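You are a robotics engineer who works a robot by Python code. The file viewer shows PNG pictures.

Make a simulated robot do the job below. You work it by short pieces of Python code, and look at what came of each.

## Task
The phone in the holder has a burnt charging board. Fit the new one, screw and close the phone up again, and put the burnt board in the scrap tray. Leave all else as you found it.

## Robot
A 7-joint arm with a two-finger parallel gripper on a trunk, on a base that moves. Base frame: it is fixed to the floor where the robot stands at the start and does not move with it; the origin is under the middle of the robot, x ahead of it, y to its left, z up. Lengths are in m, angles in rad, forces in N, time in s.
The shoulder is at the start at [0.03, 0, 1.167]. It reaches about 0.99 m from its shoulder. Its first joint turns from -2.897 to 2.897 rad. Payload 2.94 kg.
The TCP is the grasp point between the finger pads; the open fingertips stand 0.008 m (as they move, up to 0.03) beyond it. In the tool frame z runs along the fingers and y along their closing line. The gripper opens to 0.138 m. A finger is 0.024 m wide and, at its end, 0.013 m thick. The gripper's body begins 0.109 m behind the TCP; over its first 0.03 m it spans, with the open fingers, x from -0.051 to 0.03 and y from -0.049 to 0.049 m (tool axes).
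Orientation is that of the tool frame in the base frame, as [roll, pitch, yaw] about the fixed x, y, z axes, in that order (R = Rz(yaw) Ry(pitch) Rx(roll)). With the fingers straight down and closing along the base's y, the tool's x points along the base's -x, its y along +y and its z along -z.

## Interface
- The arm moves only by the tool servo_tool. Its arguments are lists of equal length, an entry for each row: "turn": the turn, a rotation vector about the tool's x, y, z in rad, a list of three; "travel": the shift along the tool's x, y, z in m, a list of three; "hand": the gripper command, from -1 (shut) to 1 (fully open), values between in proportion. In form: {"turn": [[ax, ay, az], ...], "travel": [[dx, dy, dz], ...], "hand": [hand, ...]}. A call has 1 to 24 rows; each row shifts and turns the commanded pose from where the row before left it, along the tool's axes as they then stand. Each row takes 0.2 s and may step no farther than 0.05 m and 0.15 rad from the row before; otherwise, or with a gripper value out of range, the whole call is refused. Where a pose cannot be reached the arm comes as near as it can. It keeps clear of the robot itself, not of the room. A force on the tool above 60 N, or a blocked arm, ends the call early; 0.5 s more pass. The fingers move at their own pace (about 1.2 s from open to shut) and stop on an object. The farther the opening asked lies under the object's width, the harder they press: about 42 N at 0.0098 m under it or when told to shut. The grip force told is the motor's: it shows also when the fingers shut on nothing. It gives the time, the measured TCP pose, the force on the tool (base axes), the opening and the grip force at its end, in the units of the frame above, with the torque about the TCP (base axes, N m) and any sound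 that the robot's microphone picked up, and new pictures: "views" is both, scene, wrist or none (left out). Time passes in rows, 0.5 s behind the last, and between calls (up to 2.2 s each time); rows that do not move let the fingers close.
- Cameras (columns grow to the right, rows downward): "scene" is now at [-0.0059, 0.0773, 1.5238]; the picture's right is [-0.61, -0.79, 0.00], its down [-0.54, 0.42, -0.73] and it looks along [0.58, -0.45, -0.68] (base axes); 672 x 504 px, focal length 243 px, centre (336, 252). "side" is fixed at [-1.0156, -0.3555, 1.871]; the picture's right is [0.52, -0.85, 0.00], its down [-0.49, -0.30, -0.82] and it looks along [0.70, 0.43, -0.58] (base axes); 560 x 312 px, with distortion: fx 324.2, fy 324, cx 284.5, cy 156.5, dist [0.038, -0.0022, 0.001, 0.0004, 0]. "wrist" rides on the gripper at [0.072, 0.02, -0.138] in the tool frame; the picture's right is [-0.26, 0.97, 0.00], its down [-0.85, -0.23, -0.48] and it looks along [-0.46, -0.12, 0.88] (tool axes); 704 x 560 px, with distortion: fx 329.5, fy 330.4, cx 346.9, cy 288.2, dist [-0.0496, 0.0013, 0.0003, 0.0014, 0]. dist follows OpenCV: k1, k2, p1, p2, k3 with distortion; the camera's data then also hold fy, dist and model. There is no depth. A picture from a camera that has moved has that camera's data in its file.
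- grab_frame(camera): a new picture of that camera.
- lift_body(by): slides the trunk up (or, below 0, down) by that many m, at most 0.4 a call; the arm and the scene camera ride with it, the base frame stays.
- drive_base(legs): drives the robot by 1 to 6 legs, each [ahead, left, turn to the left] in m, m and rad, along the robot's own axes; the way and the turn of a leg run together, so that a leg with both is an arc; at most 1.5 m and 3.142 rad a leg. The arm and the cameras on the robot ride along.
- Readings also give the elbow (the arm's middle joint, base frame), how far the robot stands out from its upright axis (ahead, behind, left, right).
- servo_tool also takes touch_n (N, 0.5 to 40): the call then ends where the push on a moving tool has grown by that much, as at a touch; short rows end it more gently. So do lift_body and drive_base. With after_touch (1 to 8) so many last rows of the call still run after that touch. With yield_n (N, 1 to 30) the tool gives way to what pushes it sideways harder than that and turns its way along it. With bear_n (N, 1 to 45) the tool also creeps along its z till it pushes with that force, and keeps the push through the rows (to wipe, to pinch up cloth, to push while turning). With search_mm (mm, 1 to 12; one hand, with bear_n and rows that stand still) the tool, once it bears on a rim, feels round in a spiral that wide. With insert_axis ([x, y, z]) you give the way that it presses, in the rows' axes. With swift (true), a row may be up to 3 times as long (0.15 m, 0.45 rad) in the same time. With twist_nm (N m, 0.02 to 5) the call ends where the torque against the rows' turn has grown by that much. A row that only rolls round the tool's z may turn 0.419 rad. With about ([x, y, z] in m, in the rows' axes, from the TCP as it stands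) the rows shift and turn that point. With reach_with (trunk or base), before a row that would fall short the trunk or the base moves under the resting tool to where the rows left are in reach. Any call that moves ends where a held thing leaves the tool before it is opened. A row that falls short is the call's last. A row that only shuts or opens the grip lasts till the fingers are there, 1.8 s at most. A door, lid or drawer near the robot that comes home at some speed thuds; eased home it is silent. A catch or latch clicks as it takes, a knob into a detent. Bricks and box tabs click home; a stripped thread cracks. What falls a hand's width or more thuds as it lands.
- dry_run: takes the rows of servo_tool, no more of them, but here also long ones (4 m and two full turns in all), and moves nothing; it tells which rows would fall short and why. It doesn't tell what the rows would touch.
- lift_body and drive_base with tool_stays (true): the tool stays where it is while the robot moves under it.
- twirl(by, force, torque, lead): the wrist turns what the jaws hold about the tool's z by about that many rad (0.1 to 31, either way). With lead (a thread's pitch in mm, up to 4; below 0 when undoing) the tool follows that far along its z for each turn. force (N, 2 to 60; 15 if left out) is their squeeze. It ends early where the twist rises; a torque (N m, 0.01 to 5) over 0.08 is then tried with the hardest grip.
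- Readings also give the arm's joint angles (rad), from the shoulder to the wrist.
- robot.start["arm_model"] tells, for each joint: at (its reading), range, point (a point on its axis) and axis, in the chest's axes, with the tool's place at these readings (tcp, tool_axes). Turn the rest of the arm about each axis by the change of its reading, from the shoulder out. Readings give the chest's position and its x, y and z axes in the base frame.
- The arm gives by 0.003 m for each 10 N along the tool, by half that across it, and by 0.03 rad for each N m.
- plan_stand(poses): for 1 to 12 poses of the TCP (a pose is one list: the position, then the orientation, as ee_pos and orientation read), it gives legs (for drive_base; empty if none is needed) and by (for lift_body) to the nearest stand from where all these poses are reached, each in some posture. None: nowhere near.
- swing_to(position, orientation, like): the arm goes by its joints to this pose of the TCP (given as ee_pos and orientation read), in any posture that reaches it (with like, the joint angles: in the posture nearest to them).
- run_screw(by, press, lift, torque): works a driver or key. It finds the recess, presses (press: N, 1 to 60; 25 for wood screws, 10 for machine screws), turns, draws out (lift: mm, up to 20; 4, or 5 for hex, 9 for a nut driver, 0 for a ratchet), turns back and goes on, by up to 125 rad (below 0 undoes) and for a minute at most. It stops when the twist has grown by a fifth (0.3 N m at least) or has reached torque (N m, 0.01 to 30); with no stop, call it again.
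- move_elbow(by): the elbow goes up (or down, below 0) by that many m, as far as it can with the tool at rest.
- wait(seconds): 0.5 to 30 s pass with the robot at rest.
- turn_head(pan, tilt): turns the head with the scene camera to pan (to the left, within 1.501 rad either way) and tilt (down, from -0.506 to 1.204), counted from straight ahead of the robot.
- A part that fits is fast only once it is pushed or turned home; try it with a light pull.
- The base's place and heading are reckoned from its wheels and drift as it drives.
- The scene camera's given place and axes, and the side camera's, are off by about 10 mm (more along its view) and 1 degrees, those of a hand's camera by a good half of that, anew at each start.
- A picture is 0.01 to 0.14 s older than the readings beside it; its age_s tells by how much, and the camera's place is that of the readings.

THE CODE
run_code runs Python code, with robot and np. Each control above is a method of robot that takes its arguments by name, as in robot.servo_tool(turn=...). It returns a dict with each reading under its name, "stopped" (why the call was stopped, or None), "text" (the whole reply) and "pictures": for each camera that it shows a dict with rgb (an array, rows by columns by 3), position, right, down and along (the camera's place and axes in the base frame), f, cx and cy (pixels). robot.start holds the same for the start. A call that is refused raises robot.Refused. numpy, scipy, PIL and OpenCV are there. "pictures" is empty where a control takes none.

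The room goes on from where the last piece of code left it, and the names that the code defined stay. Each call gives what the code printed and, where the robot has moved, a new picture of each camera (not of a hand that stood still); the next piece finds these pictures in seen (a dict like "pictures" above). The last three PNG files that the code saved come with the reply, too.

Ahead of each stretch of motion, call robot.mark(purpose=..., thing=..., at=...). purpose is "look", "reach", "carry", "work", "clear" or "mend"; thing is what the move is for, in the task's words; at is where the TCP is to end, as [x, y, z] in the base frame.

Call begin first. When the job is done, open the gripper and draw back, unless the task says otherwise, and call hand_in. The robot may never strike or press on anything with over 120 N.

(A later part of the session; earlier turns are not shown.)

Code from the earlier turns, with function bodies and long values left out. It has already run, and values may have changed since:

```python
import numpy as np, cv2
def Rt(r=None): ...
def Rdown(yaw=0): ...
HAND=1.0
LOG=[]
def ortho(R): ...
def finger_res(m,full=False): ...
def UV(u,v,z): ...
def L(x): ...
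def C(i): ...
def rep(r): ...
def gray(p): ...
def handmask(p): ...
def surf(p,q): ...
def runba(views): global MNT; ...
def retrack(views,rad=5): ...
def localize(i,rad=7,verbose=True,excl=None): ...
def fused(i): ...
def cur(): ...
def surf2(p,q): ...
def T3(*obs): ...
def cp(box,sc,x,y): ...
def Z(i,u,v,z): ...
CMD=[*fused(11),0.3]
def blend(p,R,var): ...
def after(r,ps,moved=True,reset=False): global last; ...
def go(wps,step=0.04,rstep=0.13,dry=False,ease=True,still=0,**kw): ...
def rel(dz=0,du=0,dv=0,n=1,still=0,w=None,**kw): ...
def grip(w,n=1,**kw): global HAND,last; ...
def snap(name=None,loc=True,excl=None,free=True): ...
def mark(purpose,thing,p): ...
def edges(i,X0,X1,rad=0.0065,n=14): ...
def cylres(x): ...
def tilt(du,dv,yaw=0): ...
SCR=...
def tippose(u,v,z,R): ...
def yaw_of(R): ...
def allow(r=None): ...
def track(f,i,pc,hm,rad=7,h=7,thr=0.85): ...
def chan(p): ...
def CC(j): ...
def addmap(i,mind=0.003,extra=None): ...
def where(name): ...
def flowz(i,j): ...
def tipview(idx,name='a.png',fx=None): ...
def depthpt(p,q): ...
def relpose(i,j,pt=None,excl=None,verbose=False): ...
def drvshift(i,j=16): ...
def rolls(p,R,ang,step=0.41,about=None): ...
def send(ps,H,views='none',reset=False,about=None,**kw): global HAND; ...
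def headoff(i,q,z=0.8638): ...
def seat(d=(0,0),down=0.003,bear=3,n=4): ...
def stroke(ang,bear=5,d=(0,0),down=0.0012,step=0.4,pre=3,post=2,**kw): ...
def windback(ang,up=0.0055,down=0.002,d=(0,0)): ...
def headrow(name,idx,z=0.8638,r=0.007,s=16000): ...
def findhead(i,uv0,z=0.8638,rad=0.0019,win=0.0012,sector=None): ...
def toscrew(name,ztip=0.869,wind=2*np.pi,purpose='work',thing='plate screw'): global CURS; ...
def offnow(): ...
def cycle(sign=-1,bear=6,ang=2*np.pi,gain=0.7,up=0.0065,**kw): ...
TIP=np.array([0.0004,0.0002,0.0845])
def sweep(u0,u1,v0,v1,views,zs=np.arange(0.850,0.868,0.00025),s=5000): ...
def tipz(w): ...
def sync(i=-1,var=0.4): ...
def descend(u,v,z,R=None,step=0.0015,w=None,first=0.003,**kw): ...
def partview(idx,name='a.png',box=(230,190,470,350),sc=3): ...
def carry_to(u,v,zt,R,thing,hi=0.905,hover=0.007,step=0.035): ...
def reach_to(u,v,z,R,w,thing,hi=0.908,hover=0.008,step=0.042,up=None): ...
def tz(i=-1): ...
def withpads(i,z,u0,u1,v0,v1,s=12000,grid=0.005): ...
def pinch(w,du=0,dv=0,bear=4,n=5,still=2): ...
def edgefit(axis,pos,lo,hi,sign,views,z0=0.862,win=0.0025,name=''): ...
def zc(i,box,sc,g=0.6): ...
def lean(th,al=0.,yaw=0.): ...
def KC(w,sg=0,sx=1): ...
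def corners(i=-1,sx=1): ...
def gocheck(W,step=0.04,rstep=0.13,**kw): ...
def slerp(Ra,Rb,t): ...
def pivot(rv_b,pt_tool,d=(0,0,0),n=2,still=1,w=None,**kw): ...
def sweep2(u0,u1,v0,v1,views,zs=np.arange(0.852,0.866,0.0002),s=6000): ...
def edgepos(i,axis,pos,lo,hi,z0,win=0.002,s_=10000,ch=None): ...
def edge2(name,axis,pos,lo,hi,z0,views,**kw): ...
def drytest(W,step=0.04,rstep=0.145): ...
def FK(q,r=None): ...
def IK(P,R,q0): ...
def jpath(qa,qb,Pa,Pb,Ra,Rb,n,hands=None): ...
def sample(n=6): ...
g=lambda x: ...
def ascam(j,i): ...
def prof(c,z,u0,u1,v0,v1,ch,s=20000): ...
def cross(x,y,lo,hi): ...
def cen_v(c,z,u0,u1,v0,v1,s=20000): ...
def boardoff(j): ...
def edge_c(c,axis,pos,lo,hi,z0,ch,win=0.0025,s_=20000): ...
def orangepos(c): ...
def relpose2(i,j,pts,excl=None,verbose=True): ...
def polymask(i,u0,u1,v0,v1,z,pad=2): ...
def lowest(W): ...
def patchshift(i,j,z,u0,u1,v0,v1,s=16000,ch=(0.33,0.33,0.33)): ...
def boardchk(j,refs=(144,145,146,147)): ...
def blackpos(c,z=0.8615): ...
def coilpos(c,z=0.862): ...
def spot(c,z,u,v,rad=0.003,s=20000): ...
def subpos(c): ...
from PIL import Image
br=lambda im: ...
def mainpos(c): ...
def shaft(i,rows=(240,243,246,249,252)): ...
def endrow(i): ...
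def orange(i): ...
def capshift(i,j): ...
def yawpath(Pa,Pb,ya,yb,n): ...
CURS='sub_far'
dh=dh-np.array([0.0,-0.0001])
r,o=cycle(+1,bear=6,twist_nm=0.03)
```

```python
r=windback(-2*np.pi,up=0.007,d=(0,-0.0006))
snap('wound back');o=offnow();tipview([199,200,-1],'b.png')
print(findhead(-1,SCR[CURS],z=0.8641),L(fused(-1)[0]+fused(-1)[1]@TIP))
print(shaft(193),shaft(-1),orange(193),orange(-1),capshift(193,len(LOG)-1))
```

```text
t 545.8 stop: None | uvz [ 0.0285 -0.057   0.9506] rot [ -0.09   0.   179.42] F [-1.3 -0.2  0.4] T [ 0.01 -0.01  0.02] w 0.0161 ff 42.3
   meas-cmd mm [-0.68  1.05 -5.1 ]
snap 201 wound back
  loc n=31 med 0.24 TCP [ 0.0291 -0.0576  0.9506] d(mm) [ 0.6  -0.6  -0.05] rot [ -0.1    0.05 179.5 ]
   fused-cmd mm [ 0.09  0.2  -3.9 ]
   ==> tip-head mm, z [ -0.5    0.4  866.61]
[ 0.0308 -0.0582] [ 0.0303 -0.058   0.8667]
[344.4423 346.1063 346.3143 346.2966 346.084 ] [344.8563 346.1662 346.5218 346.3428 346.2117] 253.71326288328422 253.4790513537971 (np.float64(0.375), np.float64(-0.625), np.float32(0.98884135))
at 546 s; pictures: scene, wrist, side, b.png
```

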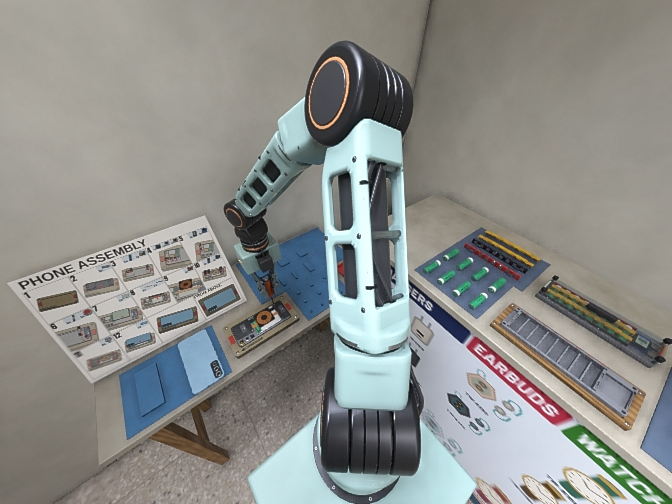

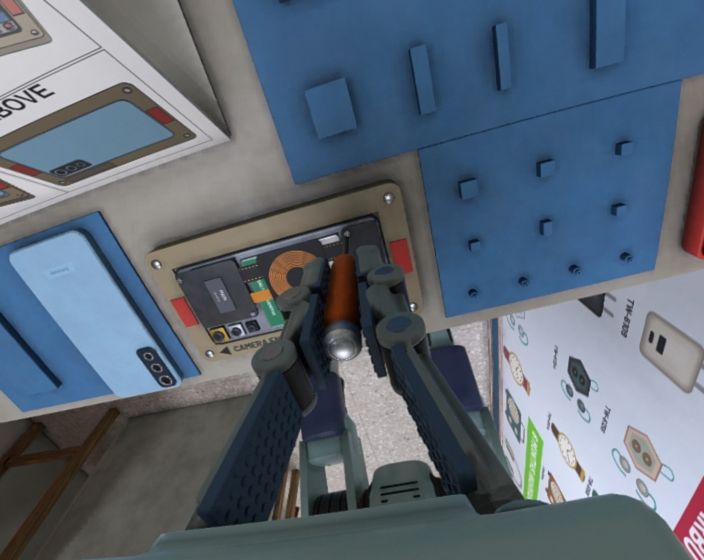

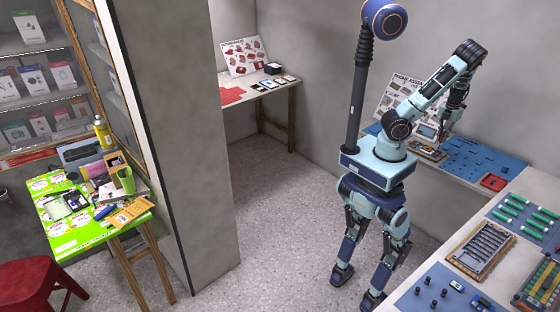

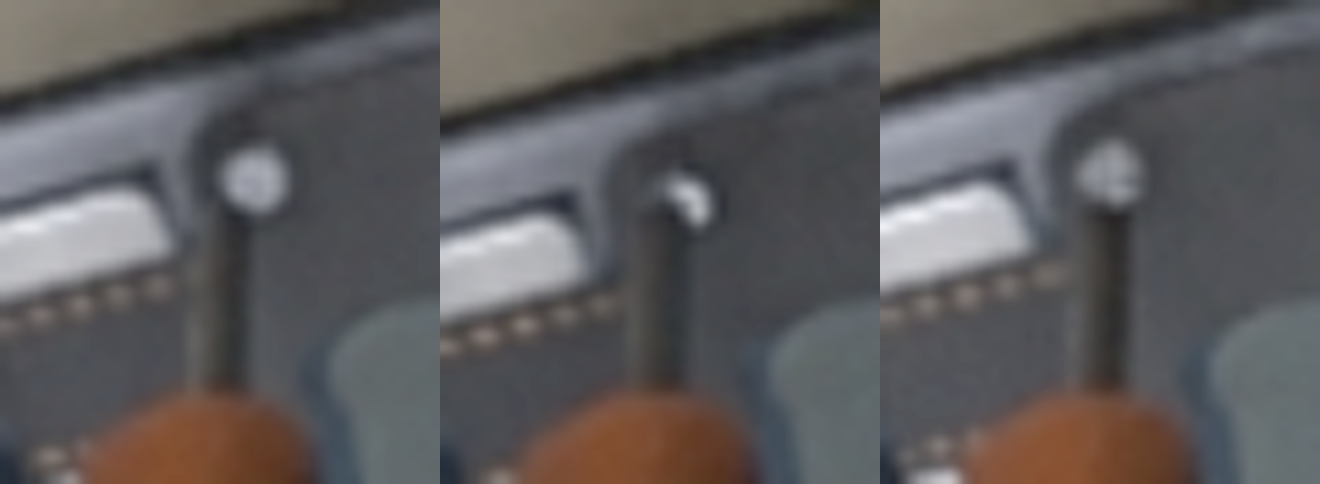

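```python
r=stroke(3.6,bear=6,d=(0.0004,-0.00035),down=0.002,step=0.2,pre=3,post=2,twist_nm=0.03)
print(r['text'][:700])
t=where('tight?');tipview([200,201,-1],'b.png')
```

```text
t 554.6 stop: None | uvz [ 0.032  -0.0594  0.9479] rot [ -0.09  -0.23 -26.74] F [-0.4 -0.7  6.2] T [-0.01  0.03  0.03] w 0.0161 ff 41.6
   > mean force: [-0.08, -0.71, 6.27]
clock: 554.6
ee_pos: [0.6729, -0.3053, 0.9479]
orientation: [-3.14, 0.004, 2.378]
wrist_force: [-0.6, -0.6, 6.2]
mean force: [-0.08, -0.71, 6.27]
torque: [0.0, 0.03, 0.03]
width: 0.0161
finger_force: 41.6
joint angles: [-0.01, 0.487, -0.126, 1.99, 0.091, 0.668, 0.29]
elbow: [0.455, -0.1936, 1.4747]
joints allow a turn about the tool's z of: [3.491, -4.189]
trunk travel left (down, up): [-0.39, 0.063]
robot x, y, heading: [0.2381, -0.1254, -0.299]
stands out: [0.522, 0.283, 0.283, 0.283]
chest position: [0.237, -0.1255, 1.1704]
chest axes: [[0.9555, -0.2951, 0.0005], [0.2951, 0.9555, 0.0], [-0.0005, 0.0001, 1.0]]
head pan, tilt: [-0.661, 0.749]
snap 202 tight?
  loc n=49 med 0.16 TCP [ 0.0319 -0.0592  0.9478] d(mm) [-0.05  0.28 -0.09] rot [ -0.18  -0.19 -26.67]
   fused-cmd mm [ 0.64  0.49 -4.64]
   tip [ 0.0313 -0.0586  0.8639] off mm [ 0.91 -0.47]
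at 555 s; pictures: scene, wrist, side, b.png
```

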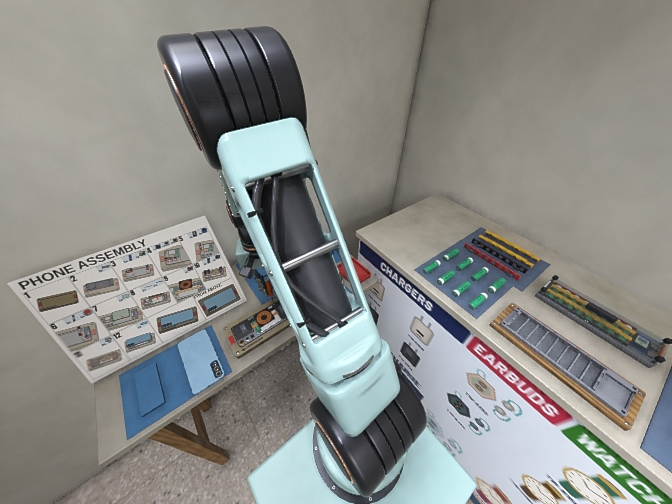

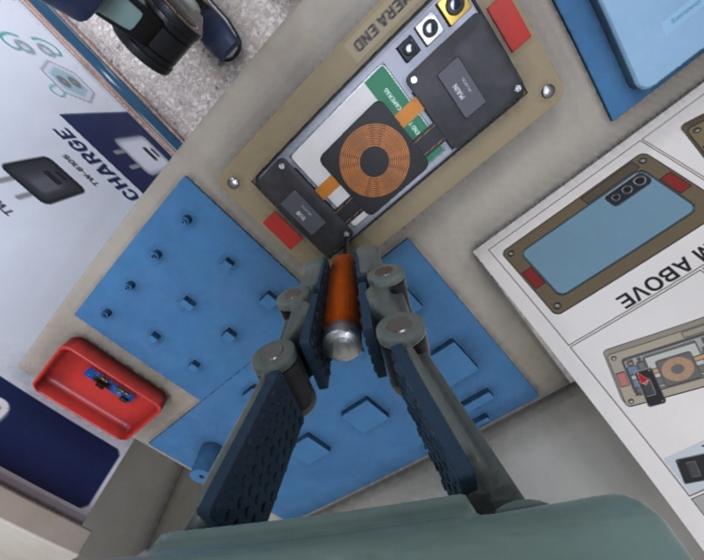

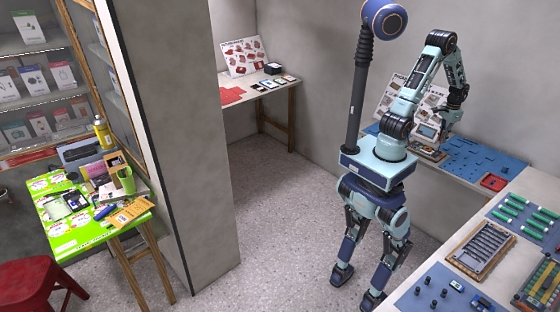

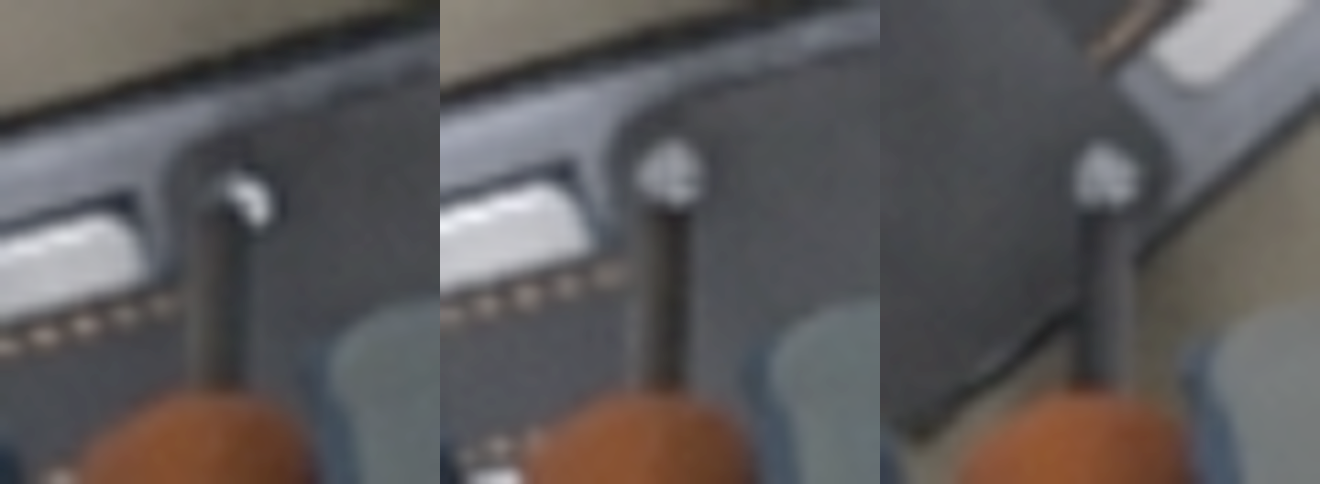

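```python
def meanT(n=10):
    T=[];F=[]
    for k in range(n):
        r=robot.wait(seconds=0.5);T.append(r['torque']);F.append(r['mean force'])
    T=np.array(T);print('Tz',T[:,2],'mean',T.mean(0).round(3),'F',np.mean(F,0).round(2));return T[:,2].mean()
meanT(10)
print(findhead(-1,SCR[CURS],z=0.8638))
Image.fromarray(np.vstack([headrow(CURS,[17,18,21,22,23,24],z=0.8638),headrow(CURS,[193,197,199,200,201,202],z=0.8638)])).save('a.png');tipview([21,22,23,24,25,202],'b.png')
```

```text
Tz [-0.02  0.02  0.02  0.02 -0.03 -0.04  0.03  0.02  0.01  0.  ] mean [-0.02   0.05   0.003] F [-0.48 -0.39  6.1 ]
[ 0.0303 -0.058 ]
at 560 s; pictures: scene, wrist, side, a.png, b.png
```

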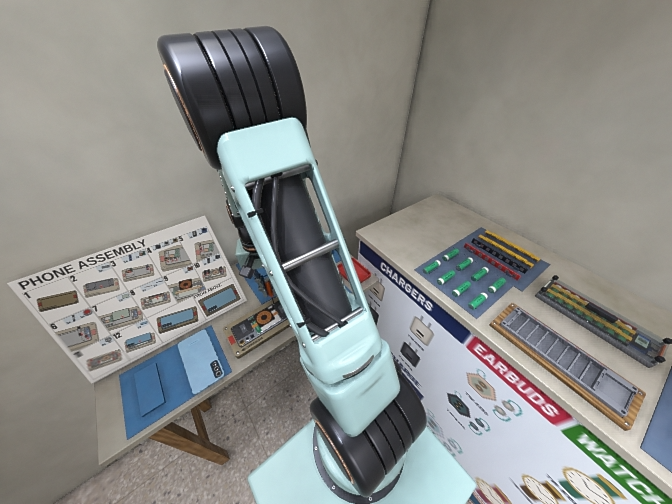

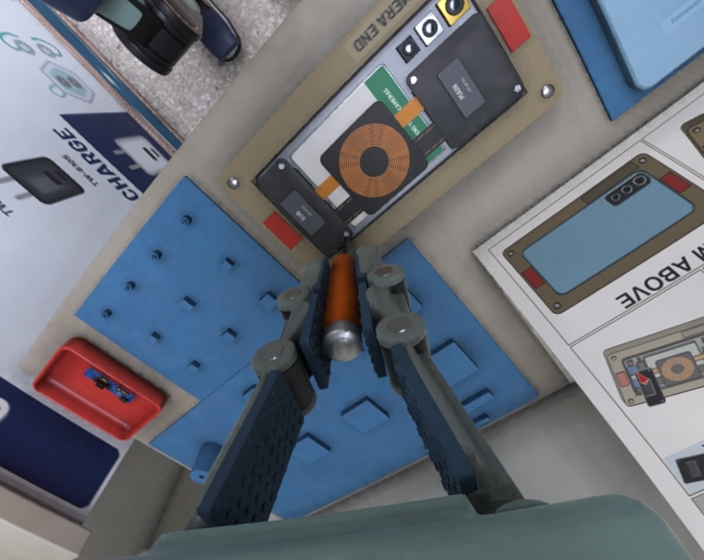

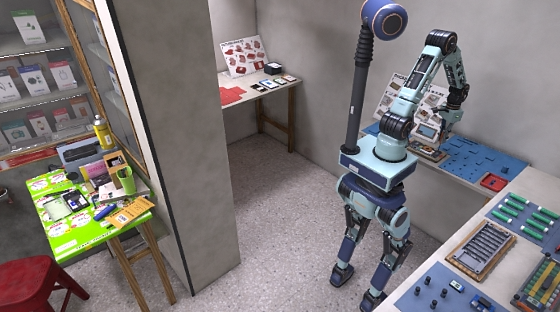

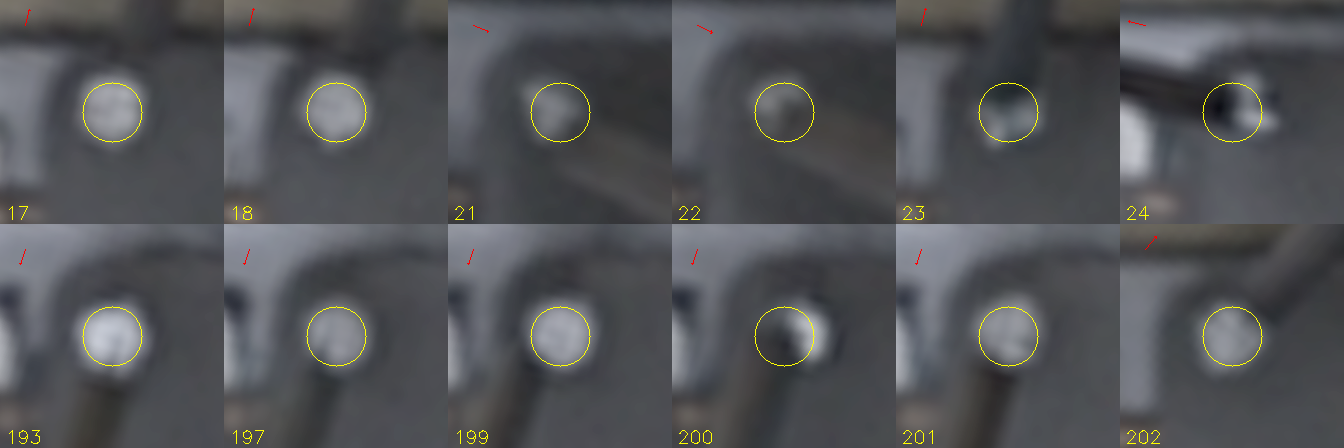

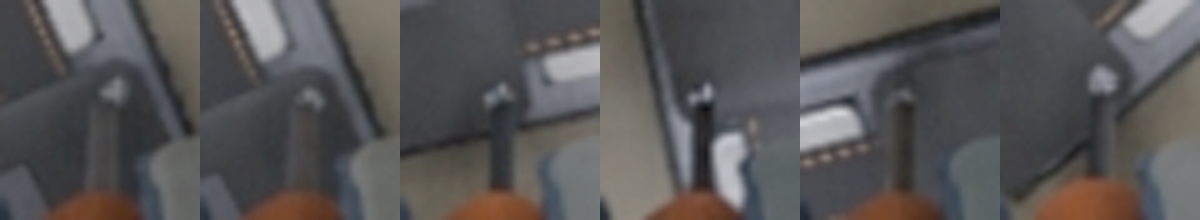

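```python
mark('mend','SUB plate screw (far)',tippose(*SCR[CURS],0.8638,CMD[1]))
TIP[2]=0.0842
ih=len(LOG)-1
r=rel(dz=0.0038,du=-0.0009,dv=0.0005,n=2,still=1)
t=where('recentred');ih=len(LOG)-1
hd=findhead(ih,SCR[CURS],z=0.8638);dh=hd-t[:2];print('head',hd,'dh mm',dh*1000)
tipview([18,202,-1],'b.png')
```

```text
t 560.5 stop: None | uvz [ 0.0299 -0.0591  0.9494] rot [  0.03  -0.06 -26.69] F [ 0.6 -0.  -0.4] T [ 0.   -0.01  0.03] w 0.0161 ff 41.7
   meas-cmd mm [-0.49  0.01 -6.85]
snap 203 recentred
  loc n=50 med 0.16 TCP [ 0.0296 -0.0584  0.9486] d(mm) [-0.31  0.72 -0.82] rot [ -0.11   0.04 -26.7 ]
   fused-cmd mm [-0.68  0.73 -6.04]
   tip [ 0.0287 -0.0576  0.8644] off mm [-1.69  0.51]
head [ 0.0305 -0.0573] dh mm [1.7569 0.2376]
at 560 s; pictures: scene, wrist, side, b.png
```

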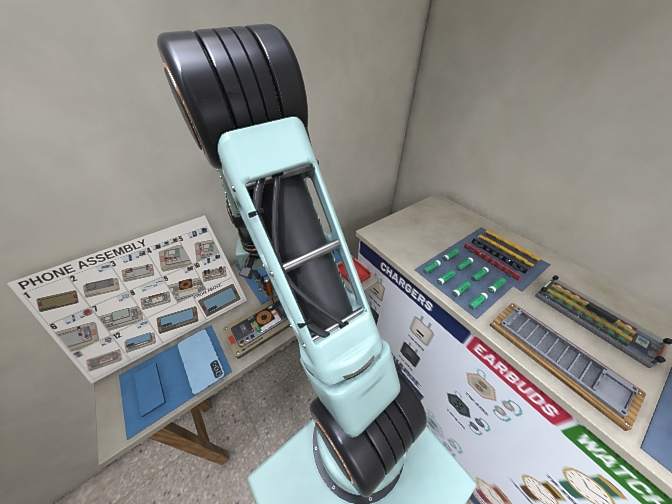

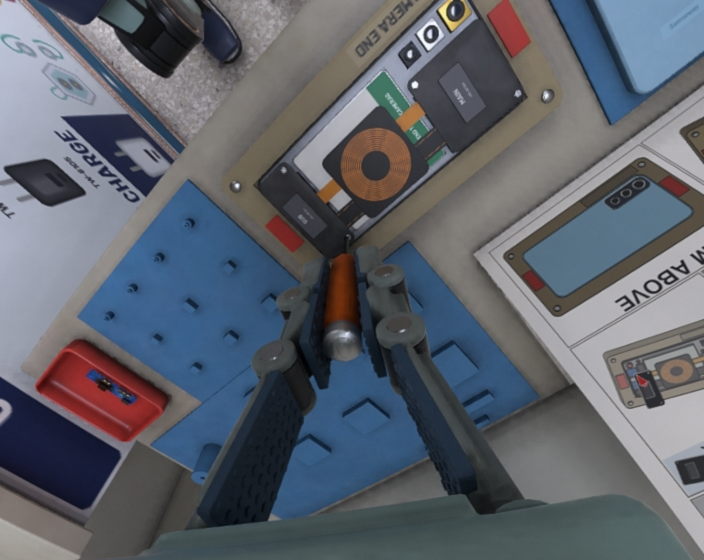

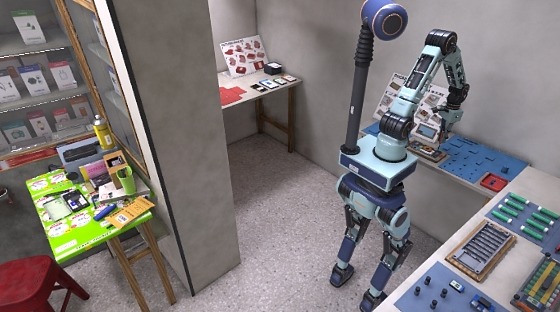

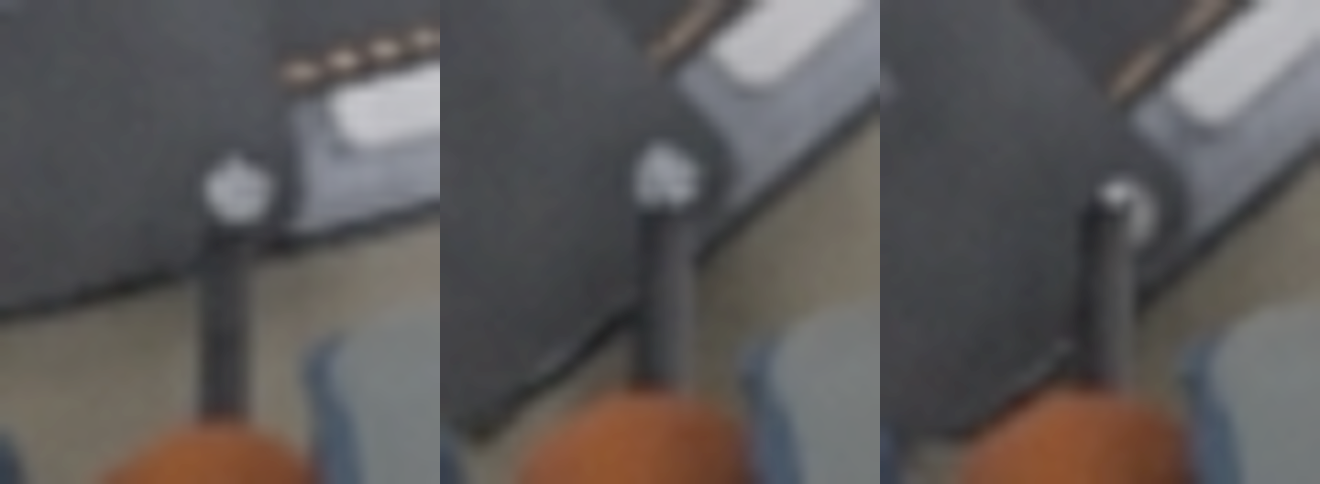

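```python
ih=202;dh=np.array([0.0303,-0.0580])-L(fused(ih)[0]+fused(ih)[1]@TIP)[:2]
o=offnow()
r=seat(d=(0.0004,0.0),down=0.002,bear=4,n=2)
snap('seated');o=offnow();tipview([23,203,-1],'b.png')
```

```text
==> tip-head mm, z [ -1.62   0.42 864.31]
t 561.4 stop: None | uvz [ 0.0305 -0.058   0.9472] rot [  0.03  -0.06 -26.69] F [-0.4 -0.3  3.9] T [-0.05  0.07  0.01] w 0.0161 ff 41.7
   > mean force: [-0.38, 0.2, 5.94]
snap 204 seated
  loc n=50 med 0.15 TCP [ 0.0303 -0.0583  0.9479] d(mm) [-0.2  -0.25  0.65] rot [ -0.09   0.05 -26.72]
   fused-cmd mm [-0.38  0.88 -4.77]
   ==> tip-head mm, z [ -0.89   0.59 863.63]
at 561 s; pictures: scene, wrist, side, b.png
```

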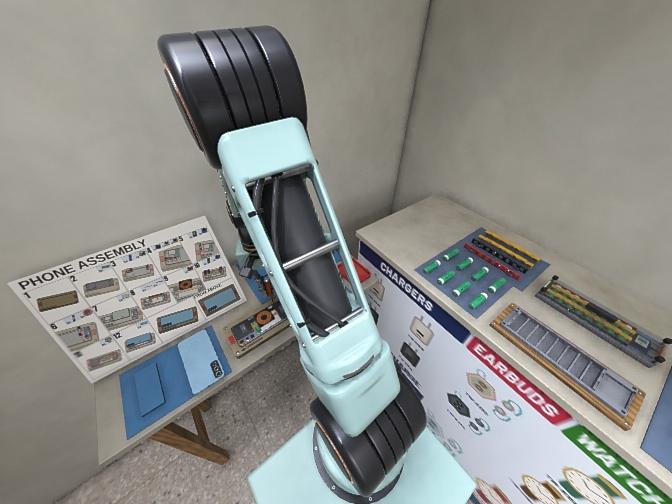

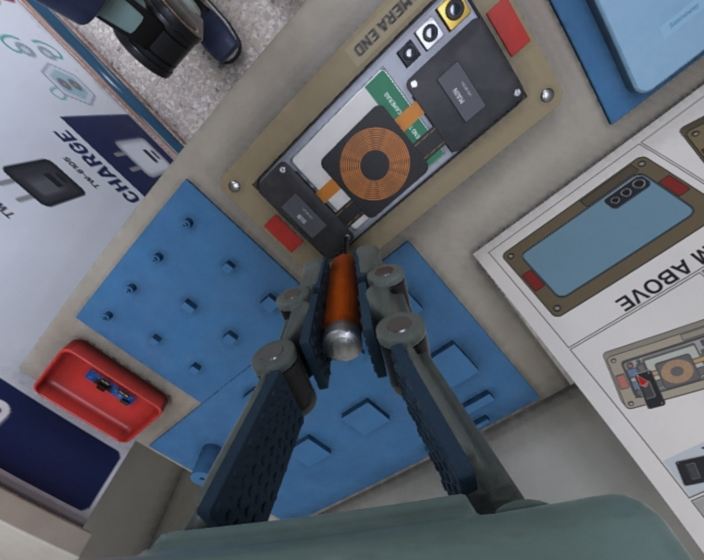

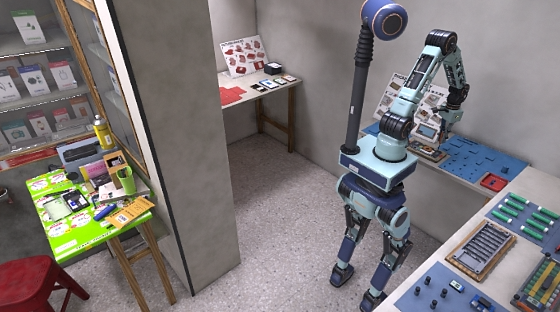

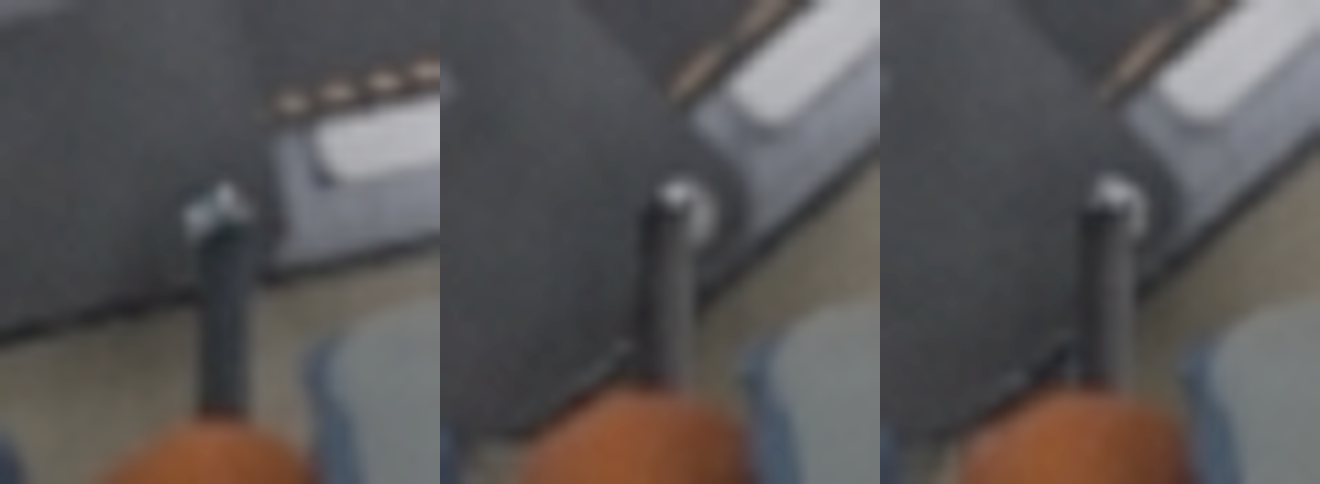

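```python
r=stroke(0.8,bear=7,d=(0.0008,-0.0005),down=0.0,step=0.2,pre=2,post=2,twist_nm=0.02)
print(r['text'][:120])
t=where('turn');print(findhead(-1,SCR[CURS],z=0.8638));tipview([23,204,-1],'b.png')
meanT(6)
```

```text
t 562.8 stop: stopped in row 5: the torque grew by the amount asked; the commanded pose is now the measured one | uvz [ 0.0313 -0.0595  0.9474] rot [  0.09   0.29 -38.43] F [-0.4 -0.1  0.6] T [ 0.01 -0.02  0.01] w 0.0161 ff 41.6
clock: 562.8
ee_pos: [0.6722, -0.3051, 0.9474]
orientation: [3.14, -0.005, 2.174]
wrist_force: [-0.4, 0.0, 0.6]
torque: 
snap 205 turn
  loc n=42 med 0.15 TCP [ 0.0318 -0.0594  0.9479] d(mm) [0.54 0.03 0.48] rot [ -0.     0.17 -38.48]
   fused-cmd mm [ 0.56  0.07 -4.74]
   tip [ 0.0311 -0.0582  0.8637] off mm [ 0.65 -0.09]
[ 0.0302 -0.0577]
Tz [-0.02  0.01 -0.03  0.03  0.    0.01] mean [ 0.007 -0.008 -0.   ] F [-0.08 -0.18  0.24]
at 566 s; pictures: scene, wrist, side, b.png
```

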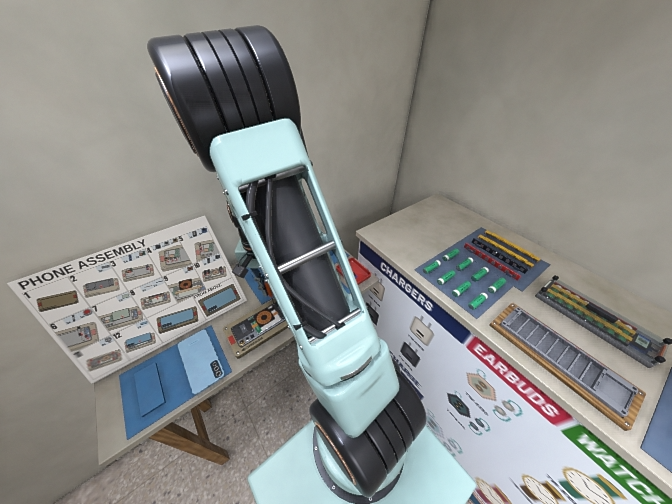

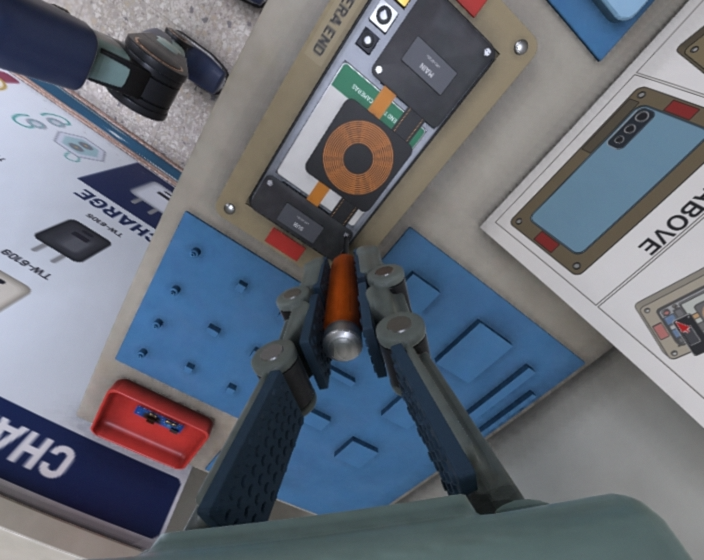

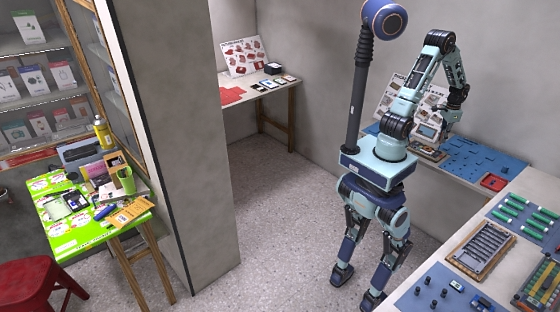

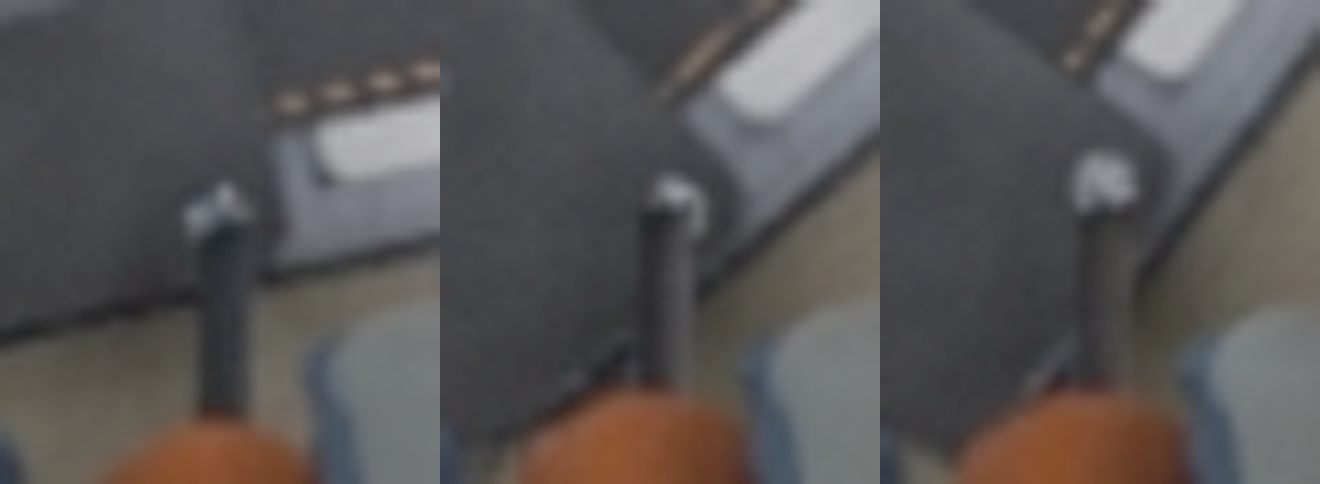

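```python
Pf,Rf=fused(-1);CMD[0]=Pf.copy();CMD[1]=ortho(Rf+Rt());CMD[2]=0.4
ih=len(LOG)-1;dh=np.array([0.0303,-0.0579])-L(Pf+Rf@TIP)[:2];print(dh)
mark('work','SUB plate screw (far)',tippose(*SCR[CURS],0.8638,CMD[1]))
r=seat(d=dh*0.6,down=0.001,bear=8,n=3)
snap('seated');o=offnow();tipview([23,205,-1],'b.png')
for i in (193,196,198,200,202,204,205,len(LOG)-1): print(i,round(orange(i),2),np.round(capshift(193,i),2))
```

```text
[-0.0008  0.0003]
t 567.0 stop: None | uvz [ 0.0312 -0.0596  0.9473] rot [  0.03   0.23 -38.66] F [-0.9  0.3  7.9] T [-0.02  0.1   0.02] w 0.0161 ff 41.7
   > mean force: [-0.98, 0.46, 9.17]
snap 206 seated
  loc n=42 med 0.16 TCP [ 0.0315 -0.059   0.9477] d(mm) [0.3  0.55 0.41] rot [ -0.01   0.17 -38.59]
   fused-cmd mm [0.15 0.22 0.83]
   ==> tip-head mm, z [  0.48   0.09 863.54]
193 253.71 [0. 0. 1.]
196 253.73 [ 0.12 -0.25  0.96]
198 253.57 [ 0.25 -0.38  0.96]
200 253.44 [ 0.38 -0.62  0.97]
202 253.43 [ 1.25 -1.    0.43]
204 253.32 [ 1.38 -1.    0.4 ]
205 253.43 [ 1.5  -1.25  0.37]
206 253.42 [ 1.5  -1.25  0.37]
at 567 s; pictures: scene, wrist, side, b.png
```

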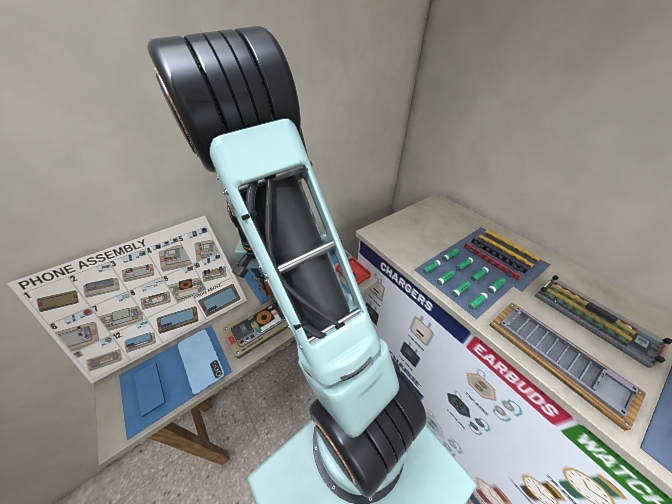

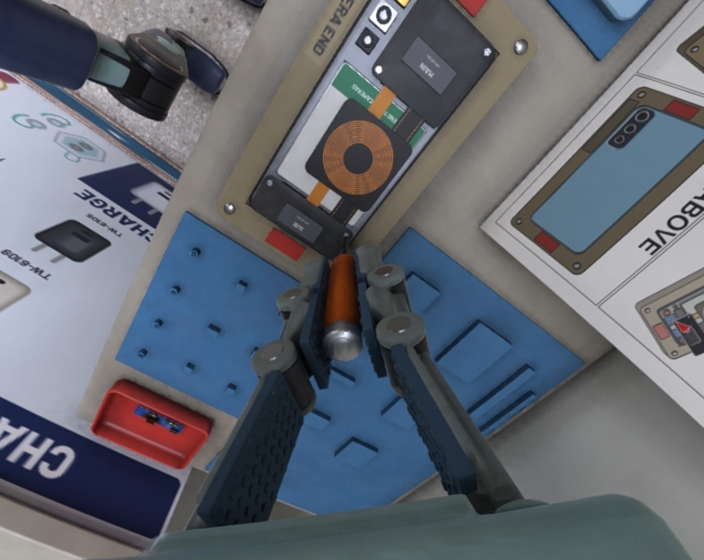

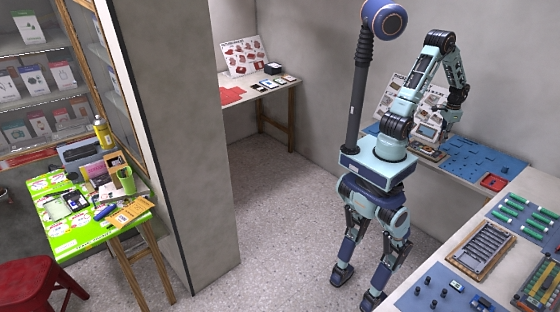

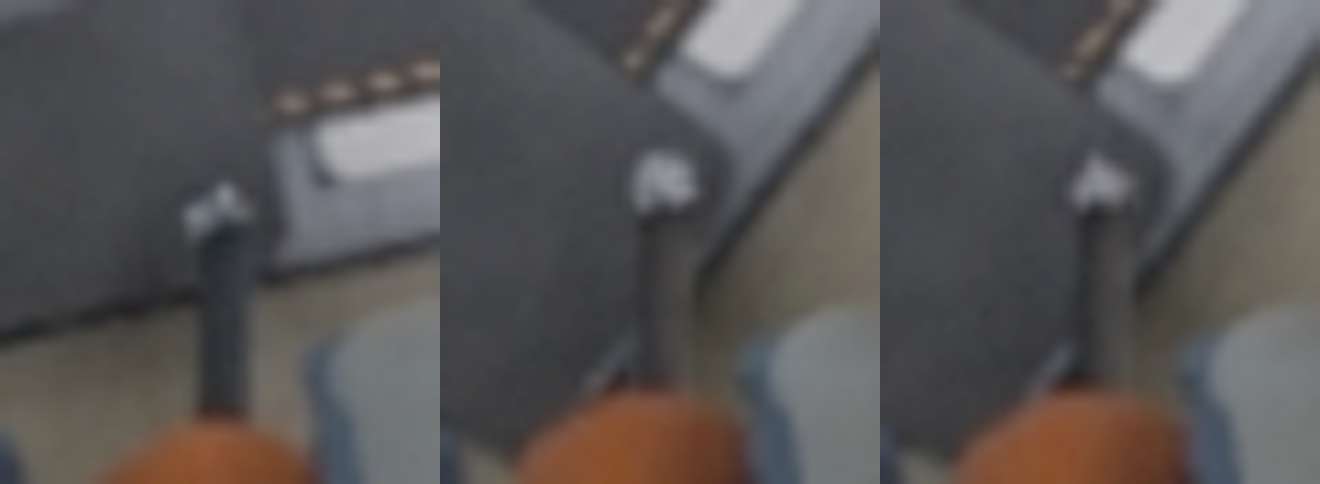

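```python
r=stroke(0.6,bear=8,d=(-0.0001,0.0),down=0.0,step=0.1,pre=1,post=2,twist_nm=0.03)
print(r['text'][:60])
t=where('turn');tipview([205,206,-1],'b.png')
meanT(8)
```

```text
t 568.2 stop: stopped in row 4: the torque grew by the amount asked; the commanded pose is now the measured one | uvz [ 0.0307 -0.0592  0.9474] rot [  0.21   0.   -43.47] F [-0.4 -0.2 -0.6] T [ 0.01  0.01 -0.01] w 0.0161 ff 41.7
clock: 568.2
ee_pos: [0.6717, -0.3047, 0.9474]
orientation: 
snap 207 turn
  loc n=34 med 0.15 TCP [ 0.031  -0.0587  0.9478] d(mm) [0.29 0.47 0.39] rot [  0.1    0.   -43.47]
   fused-cmd mm [0.3  0.64 0.91]
   tip [ 0.0306 -0.0575  0.8636] off mm [0.2  0.59]
Tz [ 0.01  0.   -0.04  0.03 -0.02  0.   -0.02  0.  ] mean [-0.006  0.005 -0.005] F [-0.01  0.15  0.26]
at 572 s; pictures: scene, wrist, side, b.png
```

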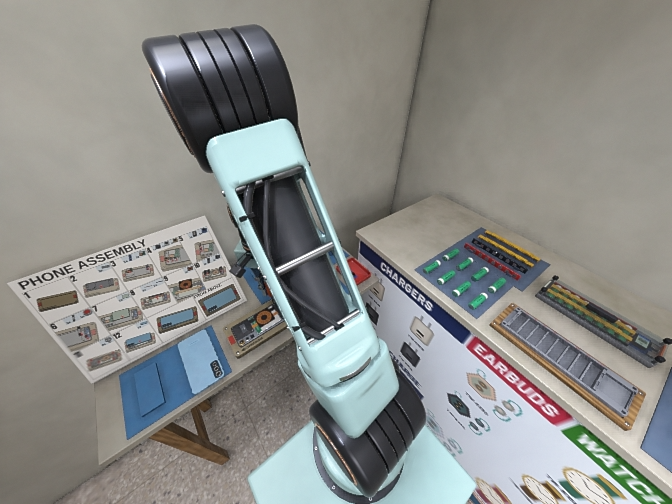

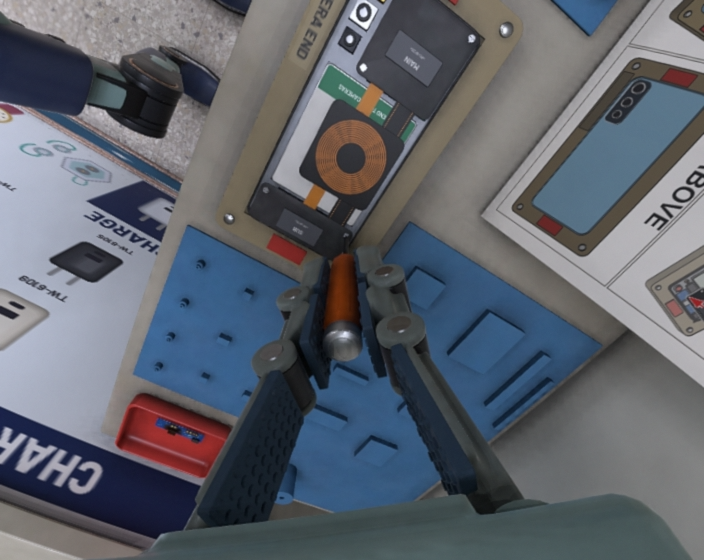

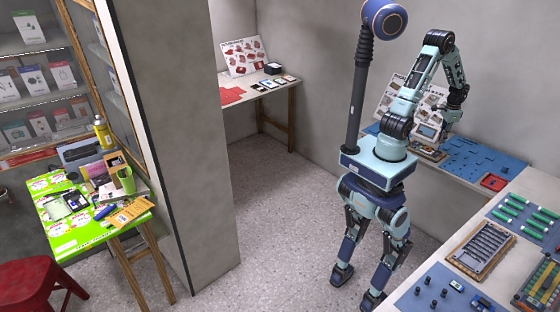

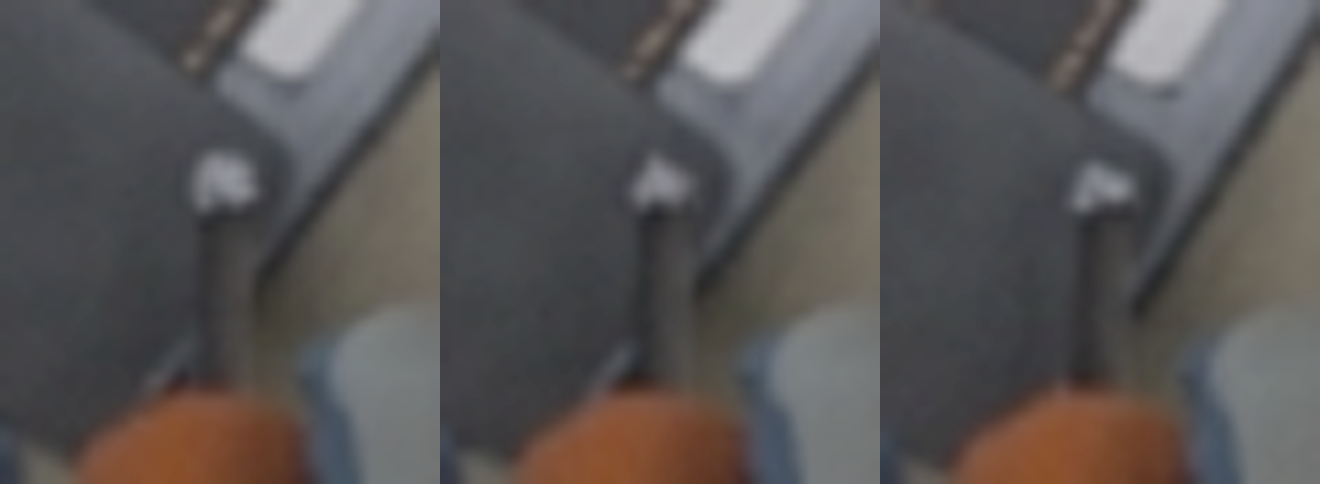

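```python
def toscrew2(name,yaw_now,thing,ztip=0.8682,yaw_to=np.radians(179.5)):
    global CURS,ih,dh
    Pf,Rf=fused(-1);CMD[0]=Pf.copy();CMD[1]=ortho(Rf+Rt());CMD[2]=0.4;CURS=name
    R0=CMD[1];X0=CMD[0]+R0@TIP;X1=X0+[0,0,0.008];X2=UV(*SCR[name],ztip+0.0035)
    mark('work',thing,tippose(*SCR[name],0.8638,Rdown(yaw_to)))
    n=int(np.ceil(np.linalg.norm(X2-X1)/0.035));dy=min(0.135,(yaw_to-yaw_now)/n)
    ps=[(X1-R0@TIP,R0)]
    for k in range(n):
        R=Rdown(yaw_now+dy*(k+1));ps.append((X1+(X2-X1)*(k+1)/n-R@TIP,R))
    rest=yaw_to-yaw_now-dy*n
    if rest>1e-3: ps+=rolls(*ps[-1],-rest)
    Pq,R1=ps[-1];ps+=[(Pq-[0,0,0.002],R1),(Pq-[0,0,0.0035],R1),(Pq-[0,0,0.0035],R1)]
    r=send(ps,[HAND]*len(ps),about=TIP);print(r['joint angles']);t=where('over '+name);ih=len(LOG)-1
    hd=findhead(ih,SCR[name],z=0.8650);dh=hd-t[:2];print('head',hd,'dh mm',dh*1000);return t
t=toscrew2('sub_near',np.radians(-43.47),'SUB plate screw (near)',ztip=0.869)
Image.fromarray(np.vstack([headrow(CURS,[37,47,-1],z=0.8650)])).save('a.png');tipview([37,47,-1],'b.png')
```

```text
t 575.4 stop: None | uvz [-0.0331 -0.0576  0.9514] rot [  0.03   0.06 179.3 ] F [ 0.3 -0.2 -0.8] T [0.01 0.02 0.01] w 0.0161 ff 41.5
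   meas-cmd mm [-0.7 -0.2 -1.8]
[0.695, 0.431, 0.668, 2.203, -0.445, 0.642, -2.838]
snap 208 over sub_near
  loc n=52 med 0.19 TCP [-0.0315 -0.0575  0.9526] d(mm) [1.61 0.07 1.18] rot [  0.01   0.03 179.34]
   fused-cmd mm [ 1.14 -0.06 -0.02]
   tip [-0.0303 -0.0581  0.8684] off mm [ 0.95 -0.15]
head [-0.0309 -0.058 ] dh mm [-0.5137  0.0512]
at 575 s; pictures: scene, wrist, side, a.png, b.png
```

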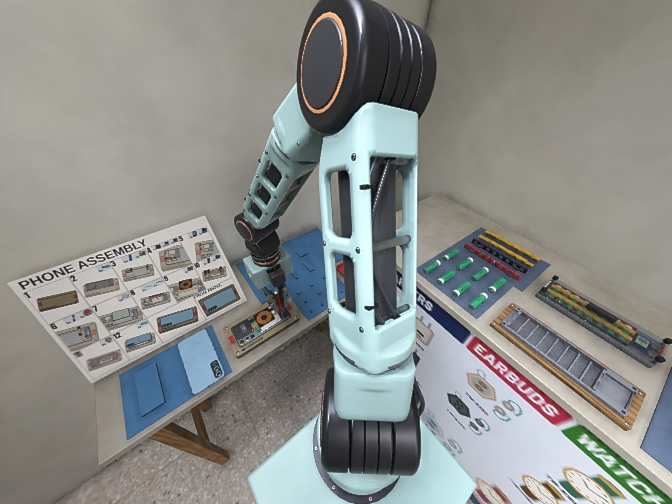

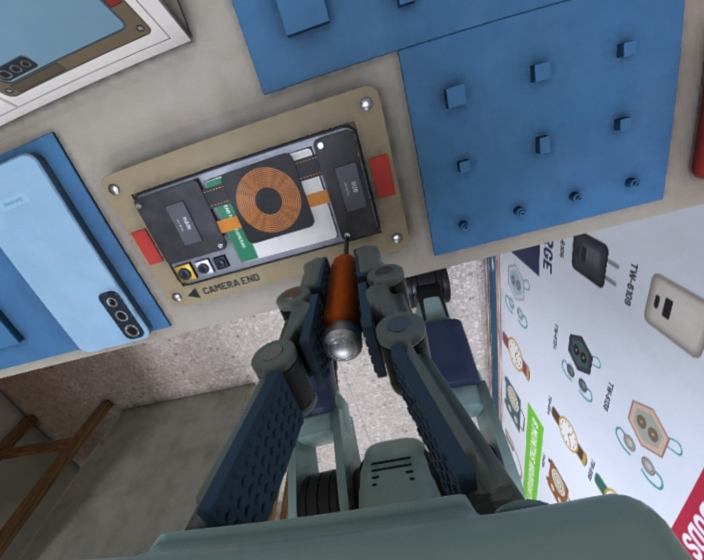

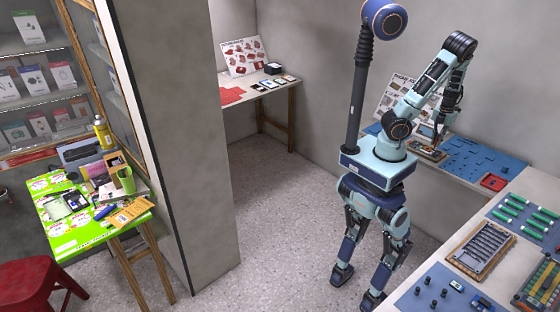

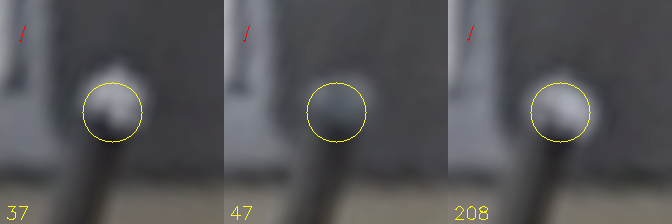

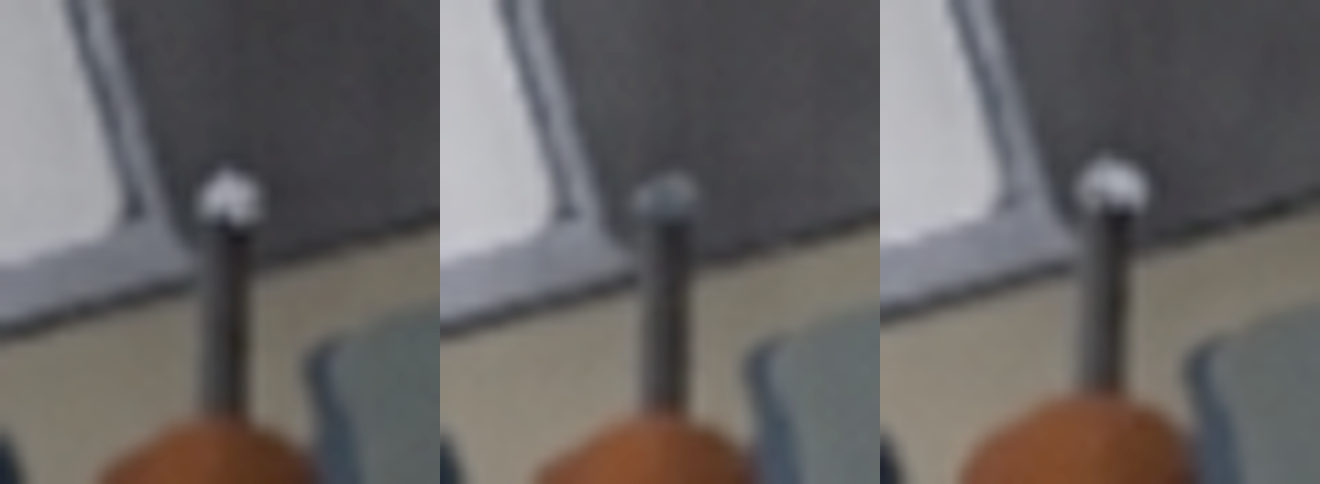

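```python
dh=np.array([-0.00062,0.0])
r=seat(d=dh*0.8,down=0.003,bear=3,n=2)
snap('seated');o=offnow();tipview([195,208,-1],'b.png')
```

```text
t 576.4 stop: None | uvz [-0.0332 -0.0578  0.9488] rot [ -0.03   0.   179.19] F [-0.5  0.2  3. ] T [0.03 0.04 0.01] w 0.0161 ff 42.1
   > mean force: [-0.26, 0.28, 3.63]
snap 209 seated
  loc n=50 med 0.23 TCP [-0.0324 -0.0579  0.949 ] d(mm) [ 0.81 -0.04  0.25] rot [ -0.06  -0.01 179.24]
   fused-cmd mm [ 0.7  -0.43 -0.56]
   ==> tip-head mm, z [ -0.43  -0.22 864.71]
at 576 s; pictures: scene, wrist, side, b.png
```

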